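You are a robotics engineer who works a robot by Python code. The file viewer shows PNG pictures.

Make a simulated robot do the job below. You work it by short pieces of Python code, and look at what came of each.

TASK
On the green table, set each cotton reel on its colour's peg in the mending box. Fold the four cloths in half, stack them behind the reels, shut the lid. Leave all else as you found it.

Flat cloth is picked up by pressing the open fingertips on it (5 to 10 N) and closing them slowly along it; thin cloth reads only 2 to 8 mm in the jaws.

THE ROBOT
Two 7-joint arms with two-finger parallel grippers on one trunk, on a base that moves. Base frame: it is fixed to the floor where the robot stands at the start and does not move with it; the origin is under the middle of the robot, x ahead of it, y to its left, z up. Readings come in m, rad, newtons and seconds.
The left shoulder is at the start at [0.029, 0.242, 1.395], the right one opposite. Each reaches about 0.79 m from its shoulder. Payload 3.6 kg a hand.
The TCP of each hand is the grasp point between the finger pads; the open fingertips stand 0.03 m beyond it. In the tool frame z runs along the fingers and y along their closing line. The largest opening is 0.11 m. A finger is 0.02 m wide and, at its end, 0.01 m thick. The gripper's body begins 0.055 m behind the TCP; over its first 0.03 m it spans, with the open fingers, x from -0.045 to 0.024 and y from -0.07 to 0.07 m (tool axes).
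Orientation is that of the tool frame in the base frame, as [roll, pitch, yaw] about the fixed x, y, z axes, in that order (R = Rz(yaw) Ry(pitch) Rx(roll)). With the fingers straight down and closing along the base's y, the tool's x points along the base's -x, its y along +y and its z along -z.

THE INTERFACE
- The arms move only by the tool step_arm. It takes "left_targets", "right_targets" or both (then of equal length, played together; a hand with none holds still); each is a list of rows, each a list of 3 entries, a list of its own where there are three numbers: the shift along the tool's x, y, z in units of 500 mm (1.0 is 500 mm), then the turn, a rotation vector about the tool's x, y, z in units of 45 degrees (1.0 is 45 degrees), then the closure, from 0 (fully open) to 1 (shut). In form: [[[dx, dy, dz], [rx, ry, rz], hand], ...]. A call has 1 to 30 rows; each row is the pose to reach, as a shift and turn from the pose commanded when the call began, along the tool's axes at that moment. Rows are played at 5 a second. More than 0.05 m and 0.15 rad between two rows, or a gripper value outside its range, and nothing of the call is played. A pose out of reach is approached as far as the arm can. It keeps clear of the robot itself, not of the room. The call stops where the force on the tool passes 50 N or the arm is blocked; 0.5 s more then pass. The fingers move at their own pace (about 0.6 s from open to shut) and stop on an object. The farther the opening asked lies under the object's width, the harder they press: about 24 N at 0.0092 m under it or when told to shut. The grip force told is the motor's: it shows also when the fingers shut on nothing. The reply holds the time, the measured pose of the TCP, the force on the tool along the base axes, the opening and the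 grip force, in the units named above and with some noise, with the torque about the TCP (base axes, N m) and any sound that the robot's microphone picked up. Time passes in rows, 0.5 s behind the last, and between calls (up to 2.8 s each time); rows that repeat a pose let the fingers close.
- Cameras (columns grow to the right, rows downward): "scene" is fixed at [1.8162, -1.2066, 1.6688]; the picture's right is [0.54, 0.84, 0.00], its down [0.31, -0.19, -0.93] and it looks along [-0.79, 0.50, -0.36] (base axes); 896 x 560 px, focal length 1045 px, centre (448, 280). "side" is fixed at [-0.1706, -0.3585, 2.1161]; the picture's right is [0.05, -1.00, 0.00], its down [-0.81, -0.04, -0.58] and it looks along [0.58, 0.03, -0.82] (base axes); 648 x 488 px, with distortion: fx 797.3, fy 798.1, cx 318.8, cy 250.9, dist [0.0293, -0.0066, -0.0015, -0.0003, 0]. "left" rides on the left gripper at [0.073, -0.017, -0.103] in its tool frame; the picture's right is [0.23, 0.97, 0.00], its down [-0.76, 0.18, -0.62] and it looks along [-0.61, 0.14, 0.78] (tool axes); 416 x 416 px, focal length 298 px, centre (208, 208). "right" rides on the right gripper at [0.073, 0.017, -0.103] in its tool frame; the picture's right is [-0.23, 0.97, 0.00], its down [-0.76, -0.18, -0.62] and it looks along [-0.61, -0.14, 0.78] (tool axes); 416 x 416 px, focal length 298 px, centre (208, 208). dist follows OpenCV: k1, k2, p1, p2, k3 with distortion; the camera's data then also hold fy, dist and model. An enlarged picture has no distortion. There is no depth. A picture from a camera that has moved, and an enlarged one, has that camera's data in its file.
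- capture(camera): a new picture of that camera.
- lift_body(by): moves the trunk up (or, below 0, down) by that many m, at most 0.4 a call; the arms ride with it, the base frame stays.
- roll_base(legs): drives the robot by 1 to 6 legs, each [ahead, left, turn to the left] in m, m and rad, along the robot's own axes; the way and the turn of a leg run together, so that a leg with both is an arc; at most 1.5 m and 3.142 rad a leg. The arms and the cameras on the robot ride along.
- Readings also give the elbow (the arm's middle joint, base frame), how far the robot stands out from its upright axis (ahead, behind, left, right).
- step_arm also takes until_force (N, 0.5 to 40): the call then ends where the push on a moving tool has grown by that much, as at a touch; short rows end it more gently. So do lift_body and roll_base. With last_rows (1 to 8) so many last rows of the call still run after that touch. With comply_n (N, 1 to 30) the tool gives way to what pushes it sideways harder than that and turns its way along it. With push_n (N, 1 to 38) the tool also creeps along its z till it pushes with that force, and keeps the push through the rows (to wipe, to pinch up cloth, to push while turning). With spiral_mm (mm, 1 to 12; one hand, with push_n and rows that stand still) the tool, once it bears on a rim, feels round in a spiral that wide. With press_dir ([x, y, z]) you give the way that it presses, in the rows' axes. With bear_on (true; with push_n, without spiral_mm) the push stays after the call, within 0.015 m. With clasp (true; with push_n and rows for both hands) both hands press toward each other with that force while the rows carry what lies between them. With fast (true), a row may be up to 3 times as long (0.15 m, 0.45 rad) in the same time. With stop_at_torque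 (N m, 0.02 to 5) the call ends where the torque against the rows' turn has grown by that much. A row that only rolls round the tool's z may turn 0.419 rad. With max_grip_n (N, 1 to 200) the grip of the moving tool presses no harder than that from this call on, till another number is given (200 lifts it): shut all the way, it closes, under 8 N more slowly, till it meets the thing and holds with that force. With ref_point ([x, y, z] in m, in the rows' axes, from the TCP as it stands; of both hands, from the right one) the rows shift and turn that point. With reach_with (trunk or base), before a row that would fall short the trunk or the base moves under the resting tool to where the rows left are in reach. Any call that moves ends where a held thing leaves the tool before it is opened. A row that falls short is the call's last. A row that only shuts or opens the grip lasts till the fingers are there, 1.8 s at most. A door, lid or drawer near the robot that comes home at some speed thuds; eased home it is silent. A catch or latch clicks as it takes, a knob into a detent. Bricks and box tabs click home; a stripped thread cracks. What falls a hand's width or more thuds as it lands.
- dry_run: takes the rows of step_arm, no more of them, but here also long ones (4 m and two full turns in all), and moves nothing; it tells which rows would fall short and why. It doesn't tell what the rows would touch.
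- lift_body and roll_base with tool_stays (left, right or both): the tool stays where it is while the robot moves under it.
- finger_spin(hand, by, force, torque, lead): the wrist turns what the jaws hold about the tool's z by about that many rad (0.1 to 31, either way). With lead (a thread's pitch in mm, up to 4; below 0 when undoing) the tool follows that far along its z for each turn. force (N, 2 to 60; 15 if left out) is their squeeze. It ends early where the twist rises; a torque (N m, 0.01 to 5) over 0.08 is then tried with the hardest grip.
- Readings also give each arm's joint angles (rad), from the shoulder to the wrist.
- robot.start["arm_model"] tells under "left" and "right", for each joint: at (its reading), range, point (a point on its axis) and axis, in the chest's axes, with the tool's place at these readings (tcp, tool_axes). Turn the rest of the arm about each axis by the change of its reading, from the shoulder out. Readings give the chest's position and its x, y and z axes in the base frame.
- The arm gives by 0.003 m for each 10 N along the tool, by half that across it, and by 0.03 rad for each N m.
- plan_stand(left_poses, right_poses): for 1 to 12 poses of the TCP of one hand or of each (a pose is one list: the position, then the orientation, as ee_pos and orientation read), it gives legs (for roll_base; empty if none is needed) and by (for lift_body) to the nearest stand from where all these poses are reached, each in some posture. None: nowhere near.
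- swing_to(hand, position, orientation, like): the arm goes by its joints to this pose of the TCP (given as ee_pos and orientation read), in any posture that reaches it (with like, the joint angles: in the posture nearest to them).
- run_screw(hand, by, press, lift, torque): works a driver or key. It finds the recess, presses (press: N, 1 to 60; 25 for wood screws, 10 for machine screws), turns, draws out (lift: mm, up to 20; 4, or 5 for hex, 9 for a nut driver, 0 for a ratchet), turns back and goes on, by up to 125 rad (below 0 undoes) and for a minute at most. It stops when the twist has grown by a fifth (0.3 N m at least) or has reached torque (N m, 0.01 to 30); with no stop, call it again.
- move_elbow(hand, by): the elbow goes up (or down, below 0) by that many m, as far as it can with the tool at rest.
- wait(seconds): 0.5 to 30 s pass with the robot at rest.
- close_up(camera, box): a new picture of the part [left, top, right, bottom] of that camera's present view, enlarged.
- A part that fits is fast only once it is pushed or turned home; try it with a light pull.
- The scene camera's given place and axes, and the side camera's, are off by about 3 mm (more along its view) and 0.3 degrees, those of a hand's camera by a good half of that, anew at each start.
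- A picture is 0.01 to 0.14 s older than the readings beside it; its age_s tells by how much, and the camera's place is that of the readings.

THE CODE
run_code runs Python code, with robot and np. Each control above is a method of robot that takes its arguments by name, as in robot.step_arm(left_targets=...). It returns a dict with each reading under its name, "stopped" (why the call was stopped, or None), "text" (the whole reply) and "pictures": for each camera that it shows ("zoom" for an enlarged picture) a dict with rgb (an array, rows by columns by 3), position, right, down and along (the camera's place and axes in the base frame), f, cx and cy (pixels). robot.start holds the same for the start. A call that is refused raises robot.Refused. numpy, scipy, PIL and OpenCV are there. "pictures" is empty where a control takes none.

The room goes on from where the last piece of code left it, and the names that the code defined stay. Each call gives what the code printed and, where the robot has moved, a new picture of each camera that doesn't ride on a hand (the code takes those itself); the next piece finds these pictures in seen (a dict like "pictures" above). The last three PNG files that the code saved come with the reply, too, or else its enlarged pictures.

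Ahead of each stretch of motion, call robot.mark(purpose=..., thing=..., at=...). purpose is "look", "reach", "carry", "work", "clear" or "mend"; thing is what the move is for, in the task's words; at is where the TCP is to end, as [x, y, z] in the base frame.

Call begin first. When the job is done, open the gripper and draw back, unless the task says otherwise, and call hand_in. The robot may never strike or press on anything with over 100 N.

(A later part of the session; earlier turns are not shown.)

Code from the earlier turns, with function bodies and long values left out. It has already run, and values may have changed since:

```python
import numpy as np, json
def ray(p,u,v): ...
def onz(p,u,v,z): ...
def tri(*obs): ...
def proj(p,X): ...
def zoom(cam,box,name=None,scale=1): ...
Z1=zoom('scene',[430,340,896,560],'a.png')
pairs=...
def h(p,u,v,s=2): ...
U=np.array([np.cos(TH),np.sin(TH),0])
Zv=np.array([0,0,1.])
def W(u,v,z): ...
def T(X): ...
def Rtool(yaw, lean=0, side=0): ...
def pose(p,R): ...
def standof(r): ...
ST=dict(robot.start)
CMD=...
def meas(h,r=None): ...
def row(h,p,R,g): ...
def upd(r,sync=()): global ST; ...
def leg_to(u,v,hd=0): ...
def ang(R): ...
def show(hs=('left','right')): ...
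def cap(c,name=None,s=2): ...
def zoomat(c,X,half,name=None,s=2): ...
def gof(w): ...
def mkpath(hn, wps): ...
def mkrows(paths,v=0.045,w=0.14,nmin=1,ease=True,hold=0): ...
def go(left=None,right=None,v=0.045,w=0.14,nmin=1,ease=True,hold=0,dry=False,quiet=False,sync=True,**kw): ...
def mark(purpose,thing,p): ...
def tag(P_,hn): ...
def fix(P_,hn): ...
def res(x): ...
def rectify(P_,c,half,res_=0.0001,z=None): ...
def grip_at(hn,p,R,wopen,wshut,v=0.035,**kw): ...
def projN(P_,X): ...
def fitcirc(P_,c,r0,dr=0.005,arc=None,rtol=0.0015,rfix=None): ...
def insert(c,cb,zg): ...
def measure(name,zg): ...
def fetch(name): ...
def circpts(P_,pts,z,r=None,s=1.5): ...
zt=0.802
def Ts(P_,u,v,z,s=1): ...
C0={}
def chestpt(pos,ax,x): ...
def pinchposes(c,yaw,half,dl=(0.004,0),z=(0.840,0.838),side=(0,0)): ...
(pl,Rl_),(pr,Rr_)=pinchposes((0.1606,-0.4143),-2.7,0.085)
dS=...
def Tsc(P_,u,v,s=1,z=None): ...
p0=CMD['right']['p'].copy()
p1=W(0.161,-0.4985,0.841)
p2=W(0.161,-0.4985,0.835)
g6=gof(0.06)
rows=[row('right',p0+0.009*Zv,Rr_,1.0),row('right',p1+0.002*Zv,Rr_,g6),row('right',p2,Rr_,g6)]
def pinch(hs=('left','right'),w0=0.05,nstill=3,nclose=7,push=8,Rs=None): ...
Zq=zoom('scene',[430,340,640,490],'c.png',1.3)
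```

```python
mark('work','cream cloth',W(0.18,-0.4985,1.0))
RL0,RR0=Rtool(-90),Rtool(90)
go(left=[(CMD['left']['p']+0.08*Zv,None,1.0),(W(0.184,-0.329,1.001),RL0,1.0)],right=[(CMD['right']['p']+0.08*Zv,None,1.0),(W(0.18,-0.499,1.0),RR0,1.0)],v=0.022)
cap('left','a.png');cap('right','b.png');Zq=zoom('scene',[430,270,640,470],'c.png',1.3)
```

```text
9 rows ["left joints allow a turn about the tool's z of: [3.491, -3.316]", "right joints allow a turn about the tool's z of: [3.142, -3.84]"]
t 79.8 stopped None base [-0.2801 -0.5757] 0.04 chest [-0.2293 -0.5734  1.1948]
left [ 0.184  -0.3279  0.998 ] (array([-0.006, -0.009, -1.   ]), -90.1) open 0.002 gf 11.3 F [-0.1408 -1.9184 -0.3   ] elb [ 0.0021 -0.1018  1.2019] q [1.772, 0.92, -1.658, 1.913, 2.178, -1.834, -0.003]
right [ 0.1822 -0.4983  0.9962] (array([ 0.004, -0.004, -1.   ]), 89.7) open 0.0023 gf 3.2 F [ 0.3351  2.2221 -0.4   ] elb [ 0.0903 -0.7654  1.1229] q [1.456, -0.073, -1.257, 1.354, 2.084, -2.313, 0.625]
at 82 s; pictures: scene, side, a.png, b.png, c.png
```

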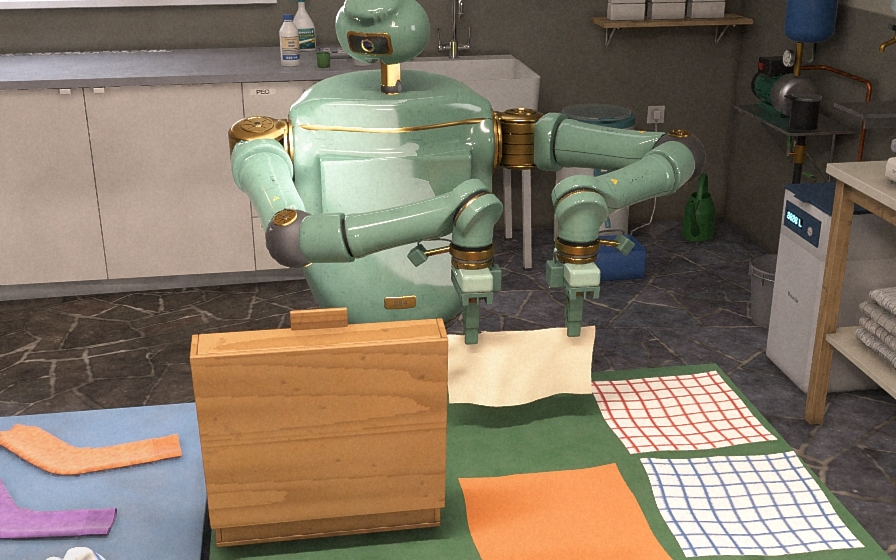

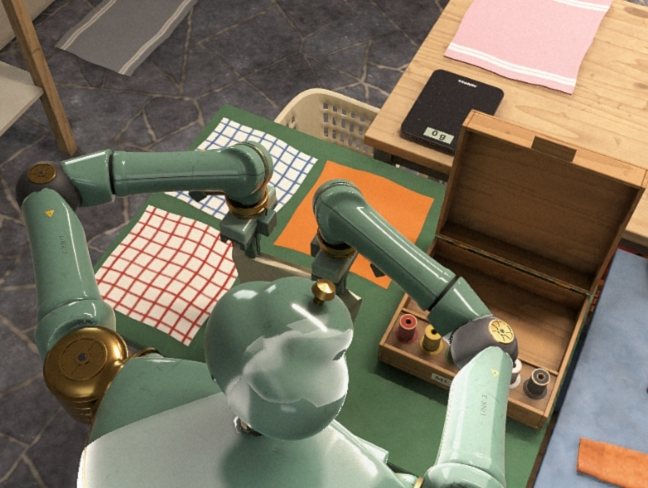

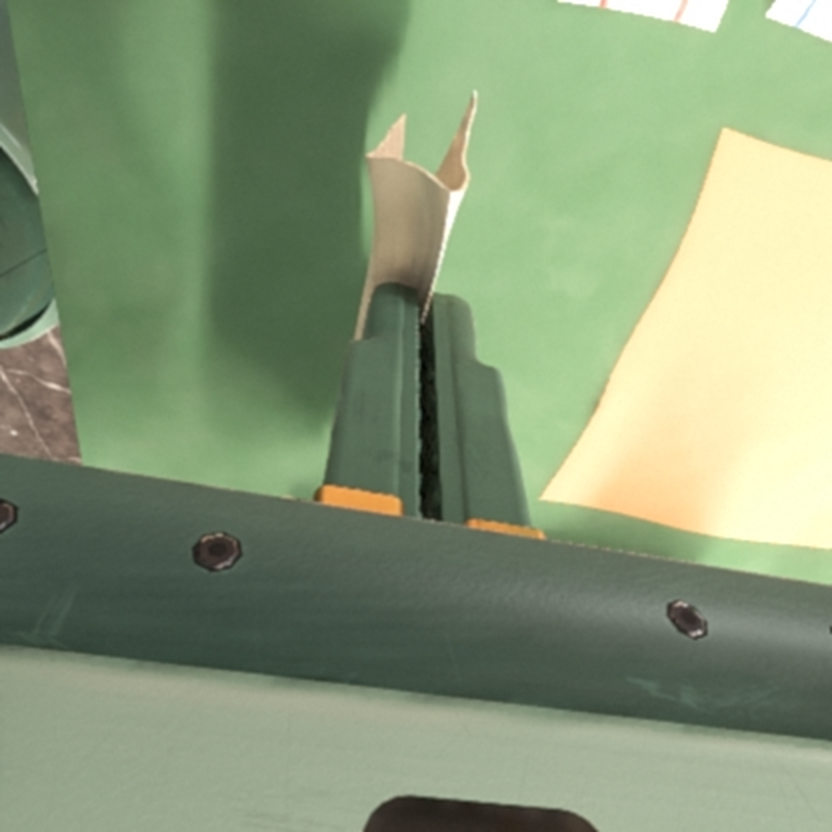

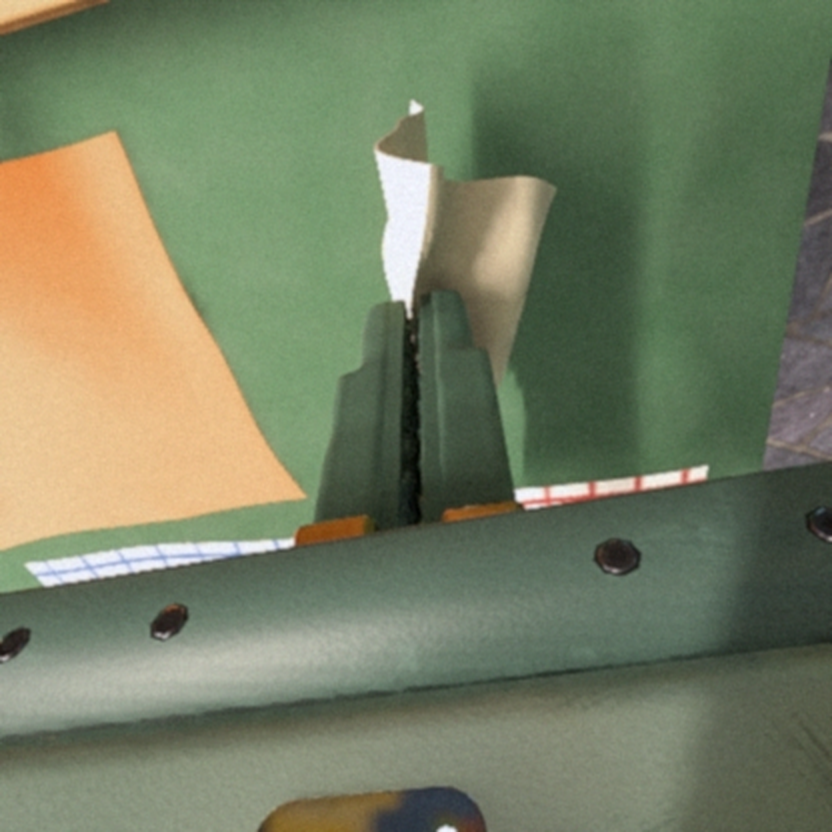

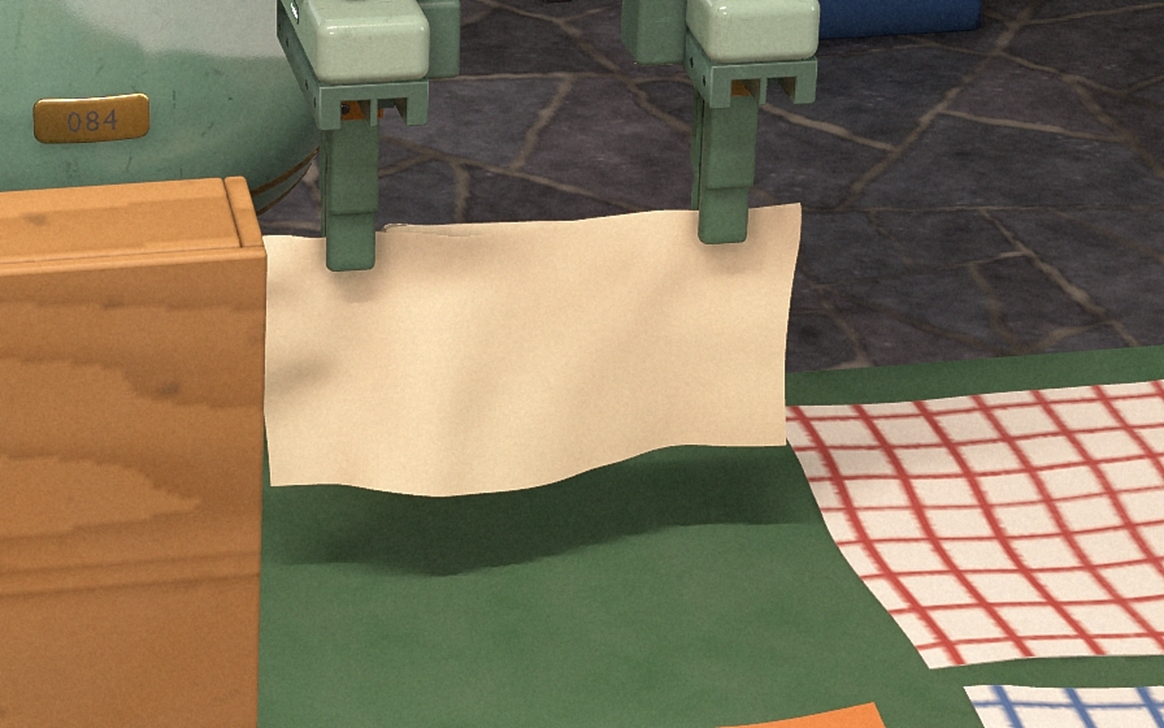

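```python
zoom('right',[160,40,310,200],'a.png',2)
zoom('left',[150,30,290,180],'b.png',2)
zoom('side',[215,225,385,345],'c.png',1.7)
```

```text
at 82 s; pictures: a.png, b.png, c.png
```

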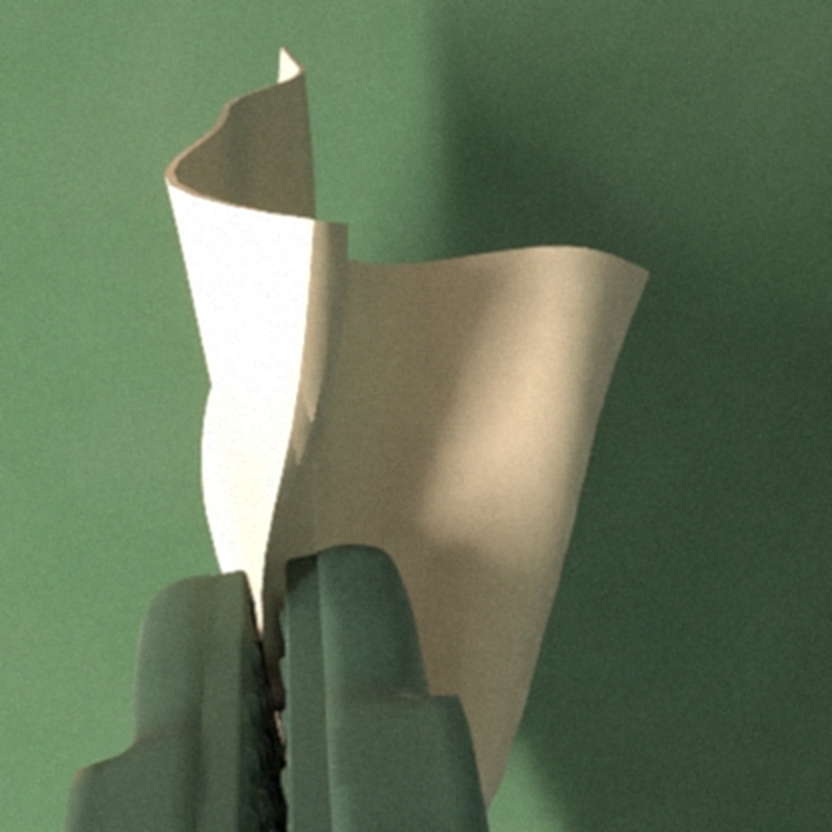

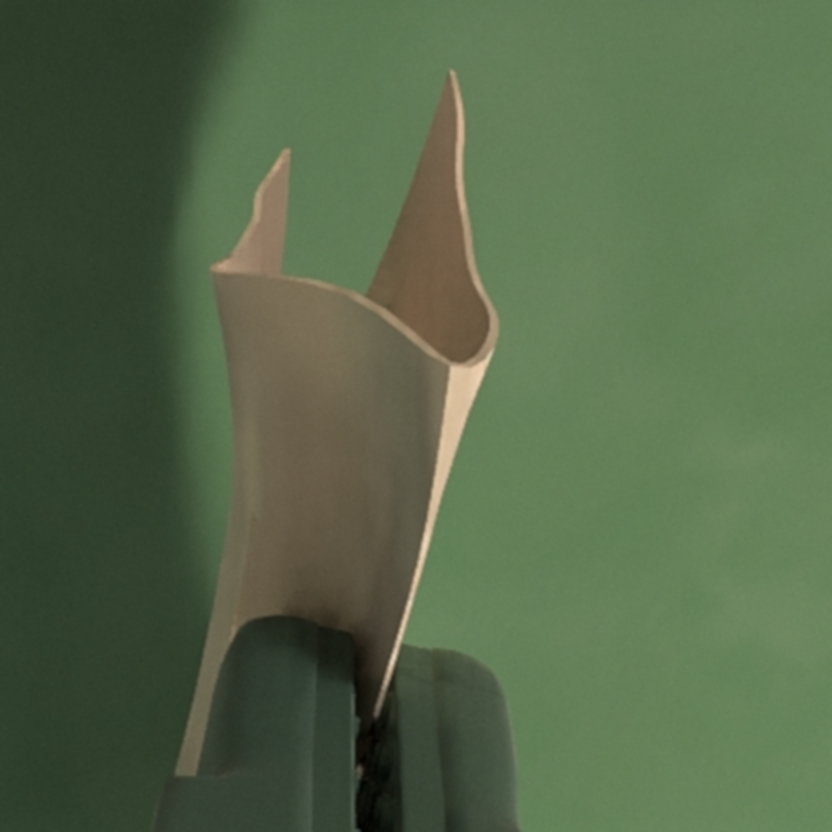

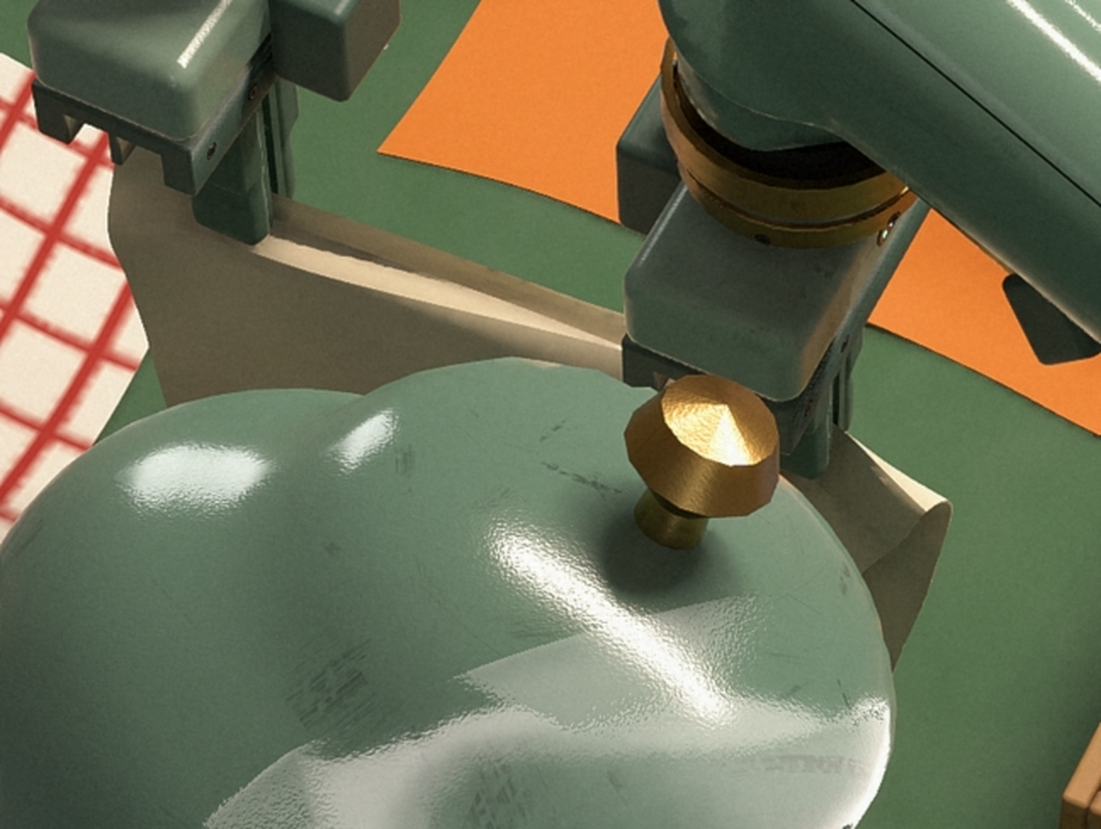

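```python
Ra=fix(zoom('right',[160,40,310,200]),'right');La=fix(zoom('left',[150,30,290,180]),'left')
Sq=dict(Zq);Sq['position']=Zq['position']+0.016*U*0  # raw
X,e=tri((Ra,283/2,48/2),(Zq,271/1.3,486/1.3));print('far right',T(X),e)
X,e=tri((La,452/2,70/2),(Zq,785/1.3,445/1.3));print('far left',T(X),e)
for z in(0.86,0.87,0.88,0.89,0.90,0.92):
    print(z,'FR',T(onz(Ra,283/2,48/2,z))[:2],'NR',T(onz(Ra,324,136,z))[:2],'FL',T(onz(La,226,35,z))[:2],'NL',T(onz(La,144,74,z))[:2])
```

```text
far right [ 0.1742 -0.5336  0.8646] [0.0016779724519043037, 0.0016779724519045004]
far left [ 0.1829 -0.296   0.8696] [0.004784499731084006, 0.004784499731084108]
0.86 FR [ 0.1745 -0.5311] NR [ 0.1278 -0.4887] FL [ 0.1854 -0.293 ] NL [ 0.1667 -0.3067]
0.87 FR [ 0.1741 -0.5328] NR [ 0.1293 -0.4922] FL [ 0.1845 -0.2914] NL [ 0.1667 -0.3045]
0.88 FR [ 0.1736 -0.5346] NR [ 0.1309 -0.4958] FL [ 0.1837 -0.2898] NL [ 0.1666 -0.3024]
0.89 FR [ 0.1732 -0.5364] NR [ 0.1324 -0.4993] FL [ 0.1828 -0.2882] NL [ 0.1665 -0.3002]
0.9 FR [ 0.1728 -0.5382] NR [ 0.1339 -0.5029] FL [ 0.182  -0.2867] NL [ 0.1664 -0.298 ]
0.92 FR [ 0.172  -0.5417] NR [ 0.137  -0.5099] FL [ 0.1802 -0.2835] NL [ 0.1663 -0.2937]
at 82 s; pictures: 204_zoom.png, 205_zoom.png
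```

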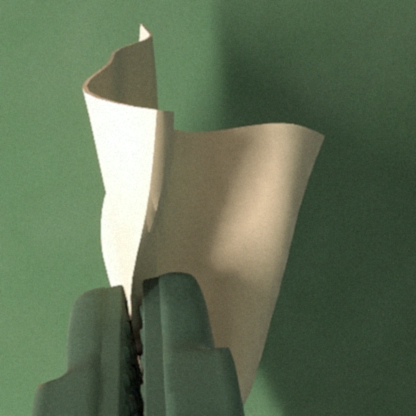

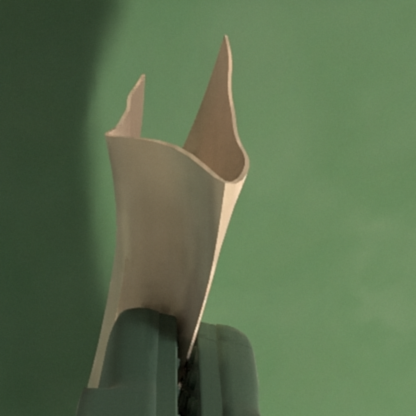

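```python
HS=0.082
def both(u,vc,ztip,lean=0,g=1.0,s=None,hs=None,du=0.003):
    hs=HS if hs is None else hs
    out=[]
    for y0,sg,d in((-90,1,du),(90,-1,0)):
        R=Rtool(y0,lean);p=W(u+d,vc+sg*hs,ztip+(0.001 if sg>0 else 0))-0.03*R[:,2]
        out.append((p,R,g) if s is None else (p,R,g,s))
    return out
def go2(wps,**kw): return go(left=[w[0] for w in wps],right=[w[1] for w in wps],**kw)
mark('carry','cream cloth',W(0.385,-0.8225,0.85))
go2([both(0.205,-0.47,1.022,s=0.4),both(0.245,-0.606,1.032,s=1.0)],v=0.026)
assert not ST['stopped']
r=upd(robot.roll_base(legs=[leg_to(-0.25,-0.71)]),('left','right'));print(r['text'].split('chest axes')[1]);show()
cap('left','a.png');cap('right','b.png')
```

```text
10 rows ["left joints allow a turn about the tool's z of: [3.665, -3.316]", "right joints allow a turn about the tool's z of: [3.491, -3.665]"]
t 84.2 stopped None base [-0.2801 -0.5757] 0.04 chest [-0.2296 -0.5736  1.1954]
left [ 0.2474 -0.5242  1.0619] (array([ 0.002,  0.005, -1.   ]), -90.0) open 0.002 gf 11.2 F [-0.1318  0.0514 -0.2   ] elb [ 0.0942 -0.2796  1.2479] q [1.897, 0.264, -1.656, 1.386, 2.367, -1.915, 0.162]
right [ 0.2449 -0.6891  1.0616] (array([-0.002, -0.001, -1.   ]), 89.8) open 0.0023 gf 3.0 F [ 0.4065  0.0692 -0.2   ] elb [ 0.0849 -0.9152  1.1659] q [1.587, 0.408, -1.194, 1.513, 2.356, -2.421, 0.417]
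: [[0.9042, -0.4035, -0.1402], [0.4075, 0.9132, -0.0005], [0.1282, -0.0567, 0.9901]]
t 86.2 stopped None base [-0.2532 -0.7014] -0.65 chest [-0.1997 -0.7044  1.1955]
left [ 0.2774 -0.6574  1.0615] (array([ 0.004,  0.005, -1.   ]), -90.3) open 0.002 gf 11.1 F [-0.0514 -0.1318 -0.3   ] elb [ 0.1253 -0.4122  1.247 ] q [1.895, 0.264, -1.655, 1.386, 2.363, -1.913, 0.162]
right [ 0.2743 -0.8217  1.0617] (array([-0.002, -0.002, -1.   ]), 89.5) open 0.0023 gf 3.4 F [ 0.0514  0.1318 -0.1   ] elb [ 0.1134 -1.0478  1.166 ] q [1.587, 0.407, -1.196, 1.513, 2.356, -2.421, 0.419]
at 87 s; pictures: scene, side, a.png, b.png
```

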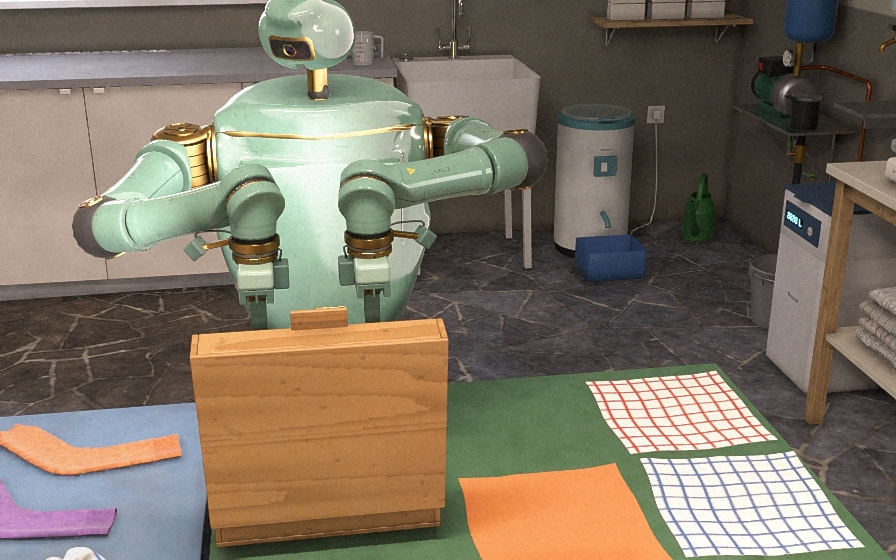

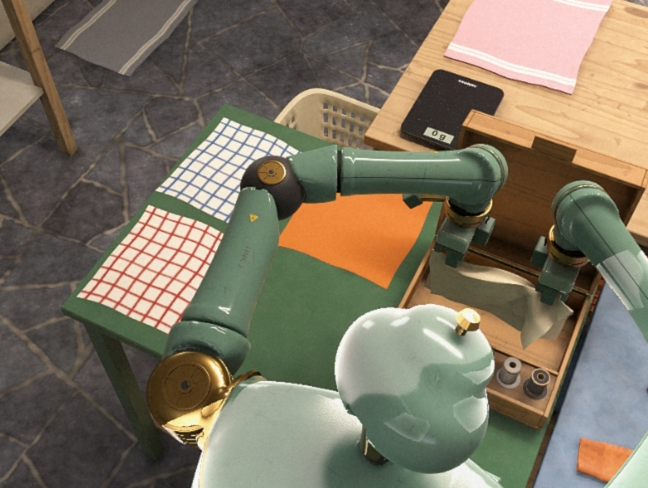

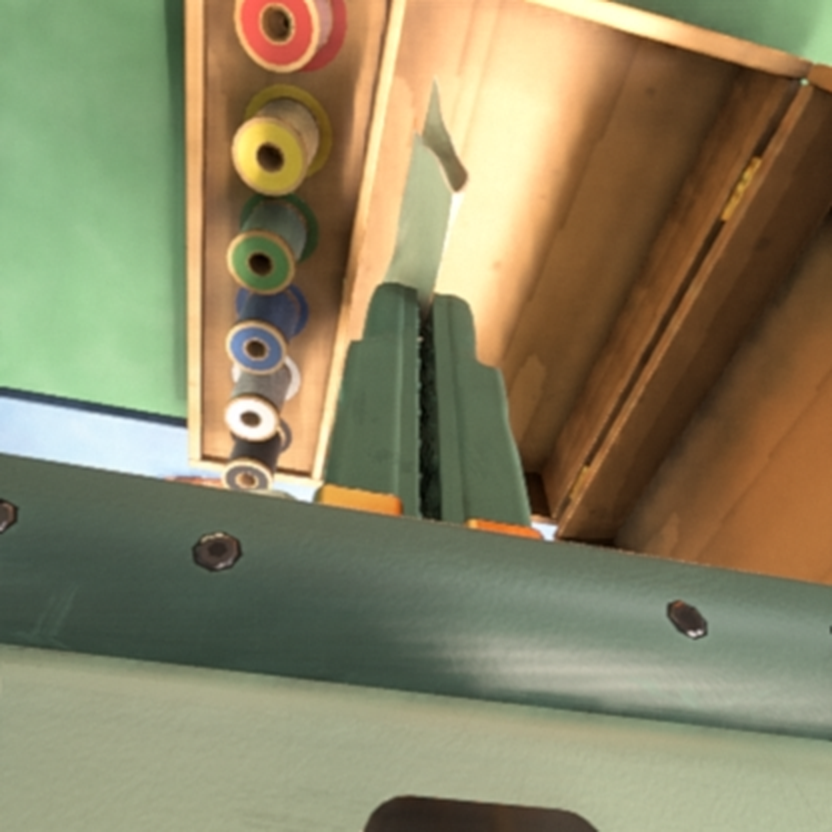

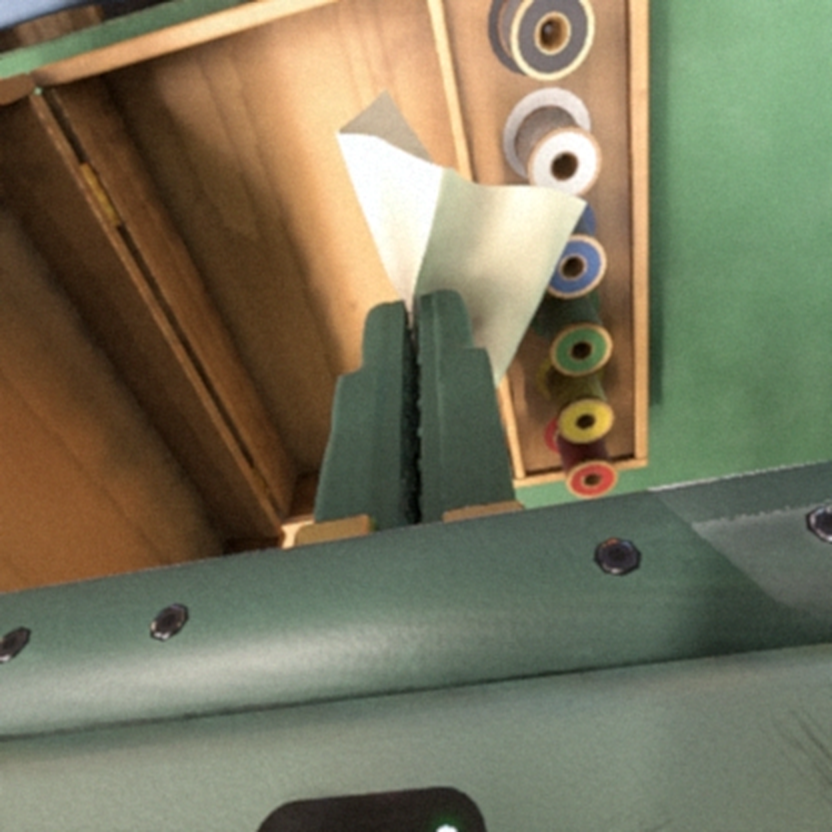

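```python
Zs=zoom('side',[415,230,595,365],'a.png',1.8)
Ra=fix(zoom('right',[150,30,320,200],'b.png',2),'right')
Lb=fix(cap('left'),'left');Rb=fix(cap('right'),'right')
print('reels in left',[T(onz(Lb,u/2,v/2,0.897))[:2] for u,v in((277,22),(270,155),(260,262))])
print('reels in right',[T(onz(Rb,u/2,v/2,0.897))[:2] for u,v in((550,33),(564,165),(573,266))])
print('hinge L',T(onz(Lb,805/2,80/2,0.859)),'hinge R',T(onz(Rb,38/2,90/2,0.859)))
```

```text
reels in left [array([ 0.214 , -0.6192]), array([ 0.2149, -0.6673]), array([ 0.2138, -0.7166])]
reels in right [array([ 0.214 , -0.8593]), array([ 0.2129, -0.8096]), array([ 0.2126, -0.7618])]
hinge L [ 0.4418 -0.5932  0.859 ] hinge R [ 0.4375 -0.8869  0.859 ]
at 87 s; pictures: a.png, b.png
```

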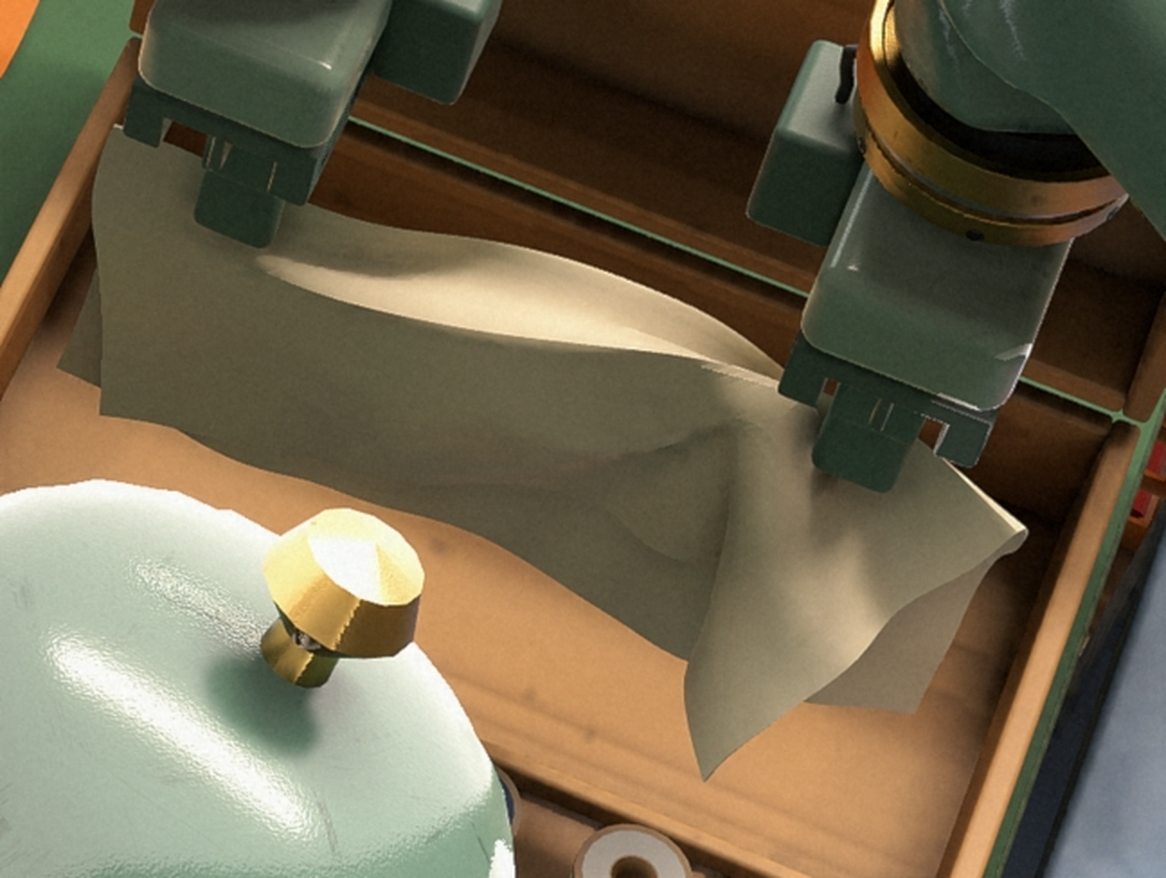

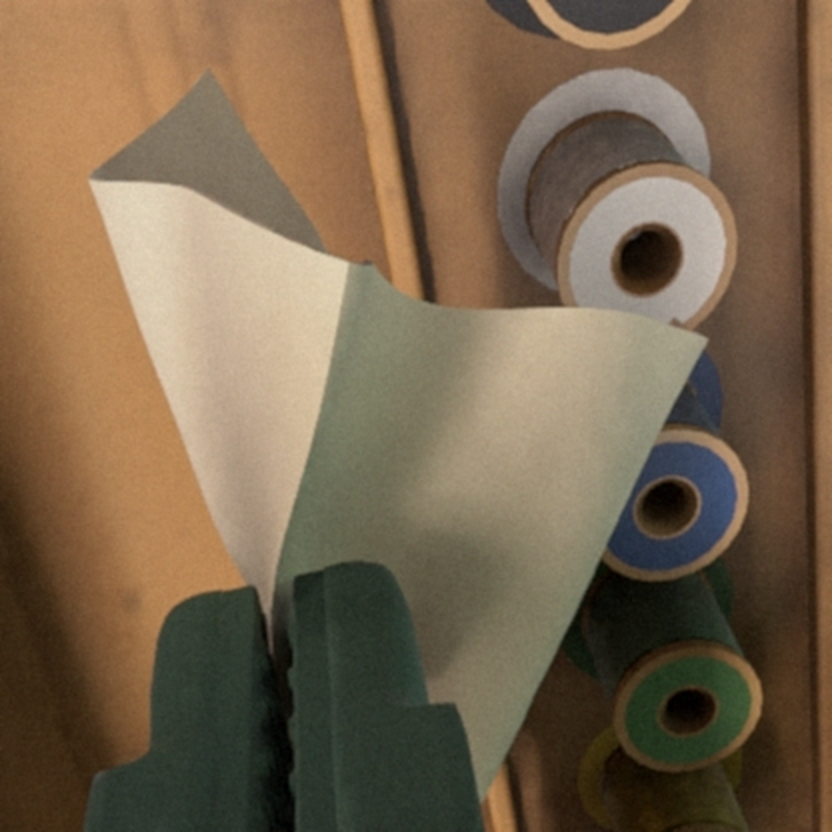

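```python
r=upd(robot.lift_body(by=-0.17,tool_stays='both'),('left','right'));print(r['text'].split('chest position')[1]);show()
VC=-0.7405
def laypath(zf,uend=0.385,lean=8):
    return [both(0.292,VC,zf+0.165,0),both(0.292,VC,zf+0.115,0),both(0.305,VC,zf+0.09,0),both(0.337,VC,zf+0.056,-lean*0.4),both(uend-0.02,VC,zf+0.029,-lean*0.8),both(uend,VC,zf+0.014,-lean)]
go2(laypath(0.81),v=0.016,dry=True)
```

```text
: [0.1817, -0.4234, 1.0486]
chest axes: [[0.8718, -0.389, -0.2979], [0.4075, 0.9132, 0.0001], [0.272, -0.1214, 0.9546]]
t 90.0 stopped None base [-0.2532 -0.7015] -0.65 chest [-0.1429 -0.7053  1.0486]
left [ 0.2779 -0.6579  1.0625] (array([ 0.004,  0.003, -1.   ]), -90.3) open 0.002 gf 11.4 F [-0.4467  0.0224 -0.1   ] elb [ 0.1472 -0.4072  1.1929] q [2.384, 0.281, -1.611, 1.431, 2.793, -2.159, 0.361]
right [ 0.2745 -0.8224  1.0623] (array([-0.002, -0.002, -1.   ]), 89.7) open 0.0023 gf 2.9 F [0.0514 0.1318 0.    ] elb [ 0.1494 -1.0593  1.1419] q [2.196, 0.45, -1.34, 1.555, 2.871, -2.513, 0.62]
17 rows: every row is in reach
at 90 s; pictures: scene, side
```

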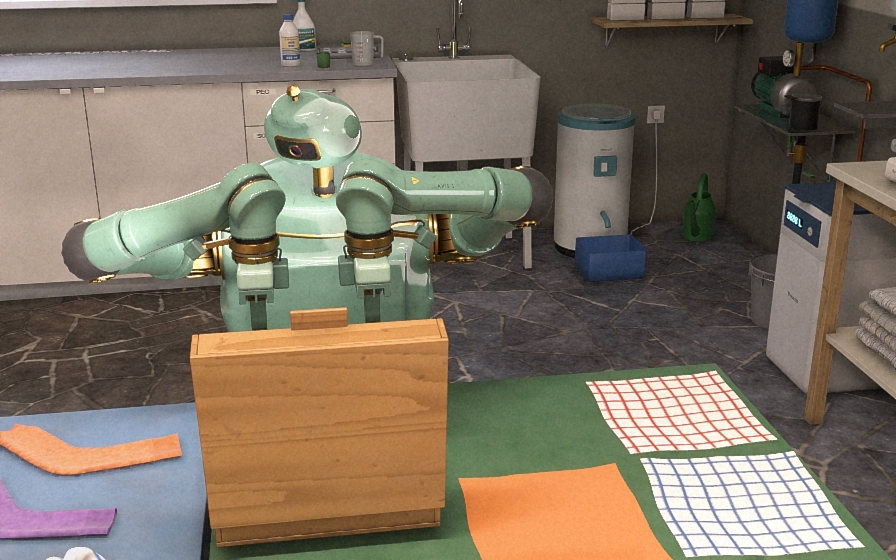

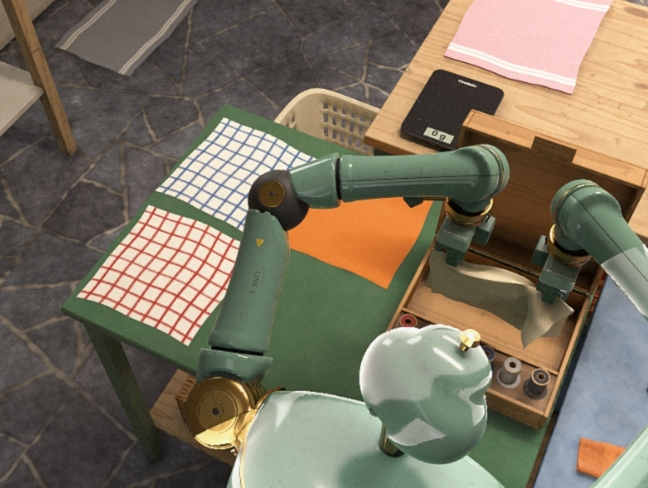

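```python
mark('carry','cream cloth',W(0.389,-0.8225,0.854))
go2(laypath(0.81),v=0.016)
cap('left','a.png');cap('right','b.png');Zs=zoom('side',[400,235,600,385],'c.png',1.8)
```

```text
17 rows ["left joints allow a turn about the tool's z of: [3.316, -3.316]", "right joints allow a turn about the tool's z of: [3.491, -3.316]"]
t 94.5 stopped None base [-0.2532 -0.7015] -0.65 chest [-0.1429 -0.7053  1.0493]
left [ 0.3918 -0.6578  0.8537] (array([-0.139,  0.   , -0.99 ]), -90.0) open 0.002 gf 11.7 F [-0.4578 -0.201   0.    ] elb [ 0.1895 -0.4792  1.044 ] q [1.876, 0.051, -1.587, 0.81, 2.367, -2.044, -0.115]
right [ 0.3892 -0.8234  0.8535] (array([-0.143,  0.003, -0.99 ]), 90.0) open 0.0026 gf 3.9 F [0.4578 0.201  1.7   ] elb [ 0.1823 -0.9924  1.012 ] q [1.745, 0.229, -1.306, 0.993, 2.253, -2.265, -0.009]
at 95 s; pictures: scene, side, a.png, b.png, c.png
```

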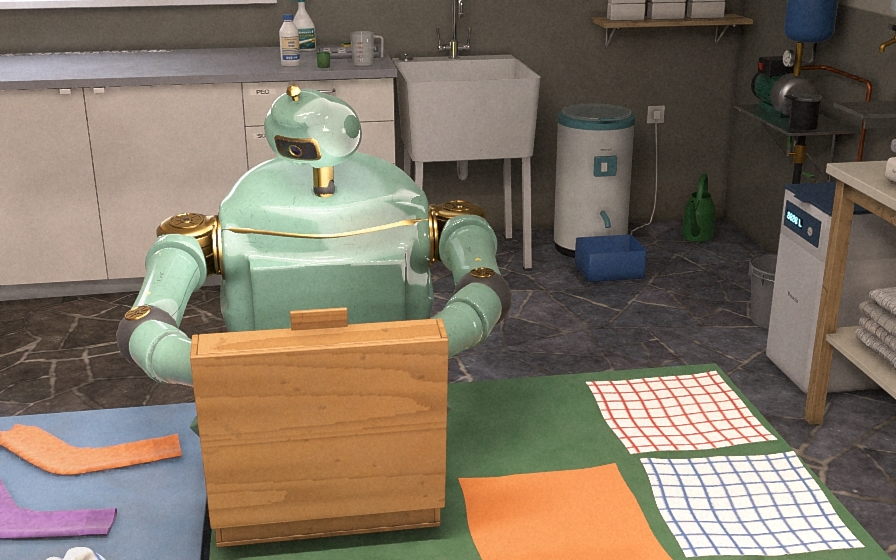

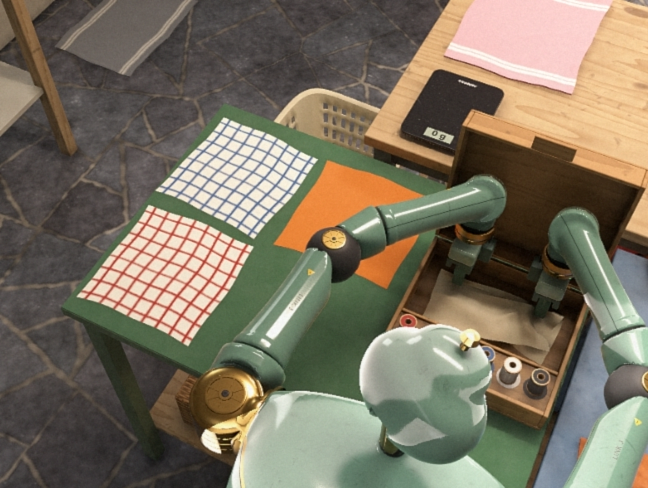

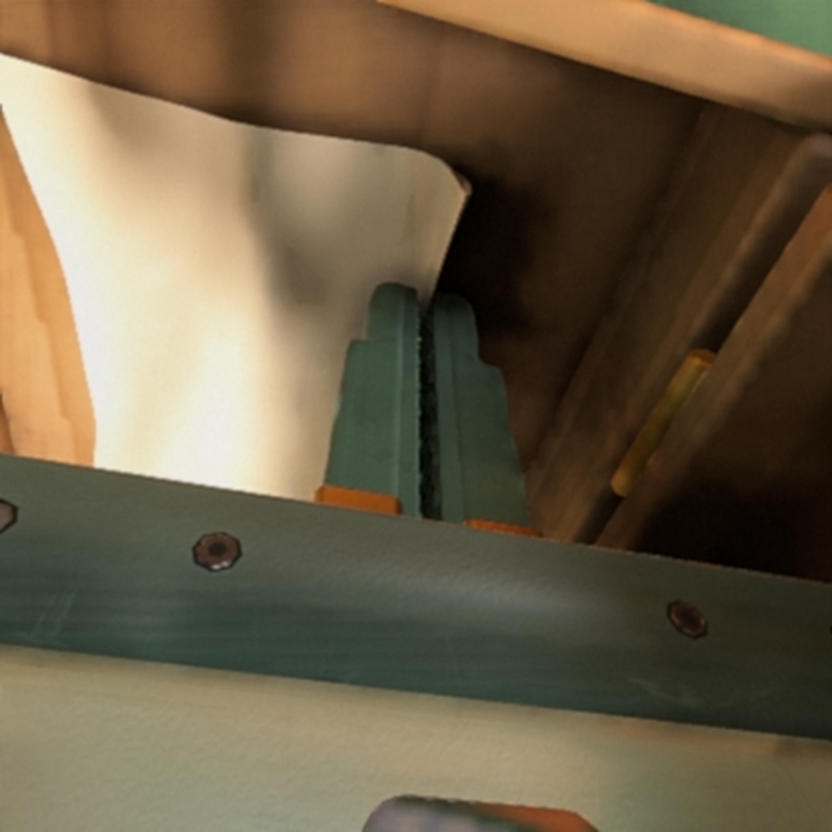

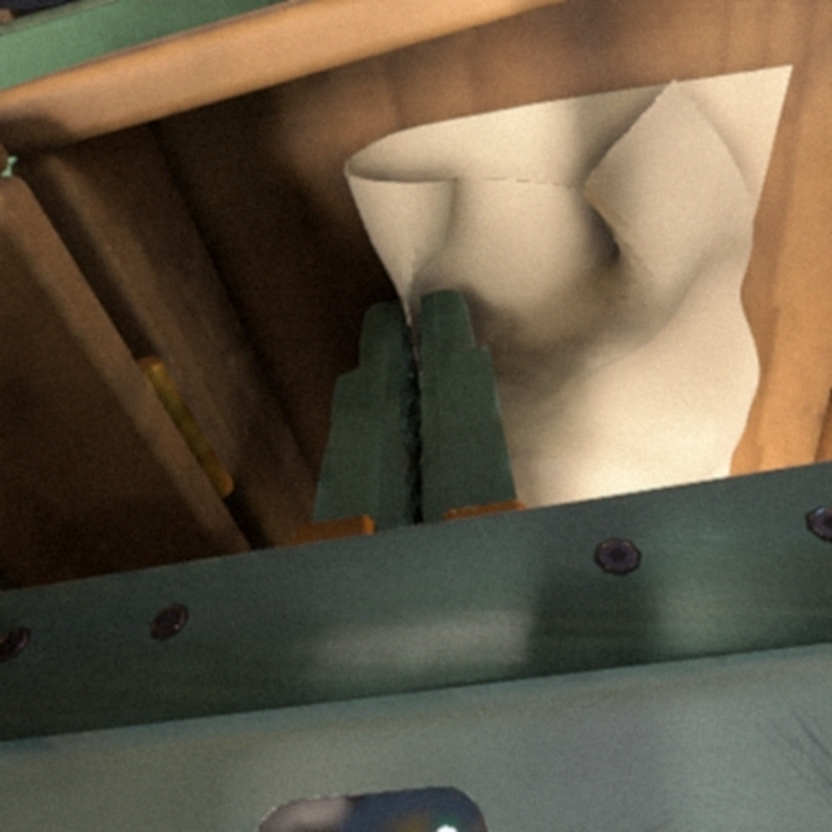

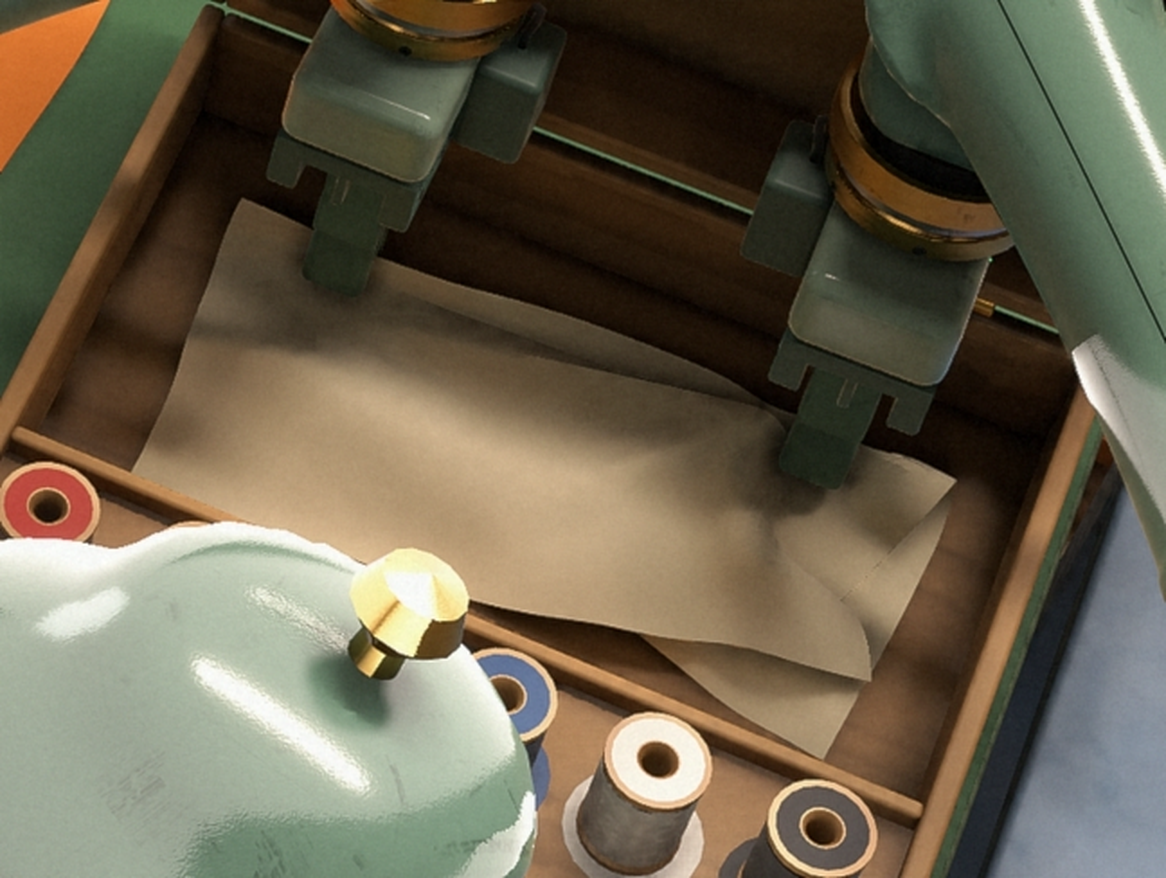

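```python
def release(zf,uend=0.385,lean=8,w=0.024,ue=0.35,ze=0.93,wend=0.06):
    g=gof(w)
    for hn in('left','right'): CMD[hn]['g']=g
    wps=[both(uend+0.004,VC,zf+0.04,-lean,g),both(uend-0.005,VC,zf+0.075,-lean*0.5,g),both(ue,VC,ze,0,gof(wend))]
    paths={'left':mkpath('left',[w_[0] for w_ in wps]),'right':mkpath('right',[w_[1] for w_ in wps])}
    rows=mkrows(paths,v=0.022)
    for hn in paths: rows[hn+'_targets'].insert(0,row(hn,CMD[hn]['p'],CMD[hn]['R'],g))
    r=upd(robot.step_arm(**rows),('left','right'))
    for hn in paths: CMD[hn]['g']=gof(wend)
    print([l for l in r['text'].split('\n') if not l.startswith(('clock','left_','right_','trunk travel','robot x','stands out','chest '))]);show()
mark('clear','cream cloth',W(0.35,-0.8225,0.96))
release(0.81)
Lb=fix(cap('left','a.png'),'left');Rb=fix(cap('right','b.png'),'right');Zs=zoom('side',[400,235,600,385],'c.png',1.8)
```

```text
["left joints allow a turn about the tool's z of: [3.665, -3.316]", "right joints allow a turn about the tool's z of: [3.316, -3.665]"]
t 97.0 stopped None base [-0.2532 -0.7015] -0.65 chest [-0.1428 -0.7053  1.0492]
left [ 0.353  -0.6588  0.961 ] (array([-0.001, -0.   , -1.   ]), -89.9) open 0.0603 gf 0.1 F [ 0.0514  0.1318 -0.2   ] elb [ 0.1805 -0.4287  1.112 ] q [2.093, 0.211, -1.567, 1.223, 2.464, -2.084, 0.169]
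right [ 0.3498 -0.8214  0.9589] (array([ 0.004, -0.001, -1.   ]), 89.9) open 0.06 gf 0.0 F [ 0.1831  0.0804 -0.2   ] elb [ 0.1719 -1.0384  1.076 ] q [1.958, 0.38, -1.356, 1.368, 2.442, -2.306, 0.267]
at 97 s; pictures: scene, side, a.png, b.png, c.png
```

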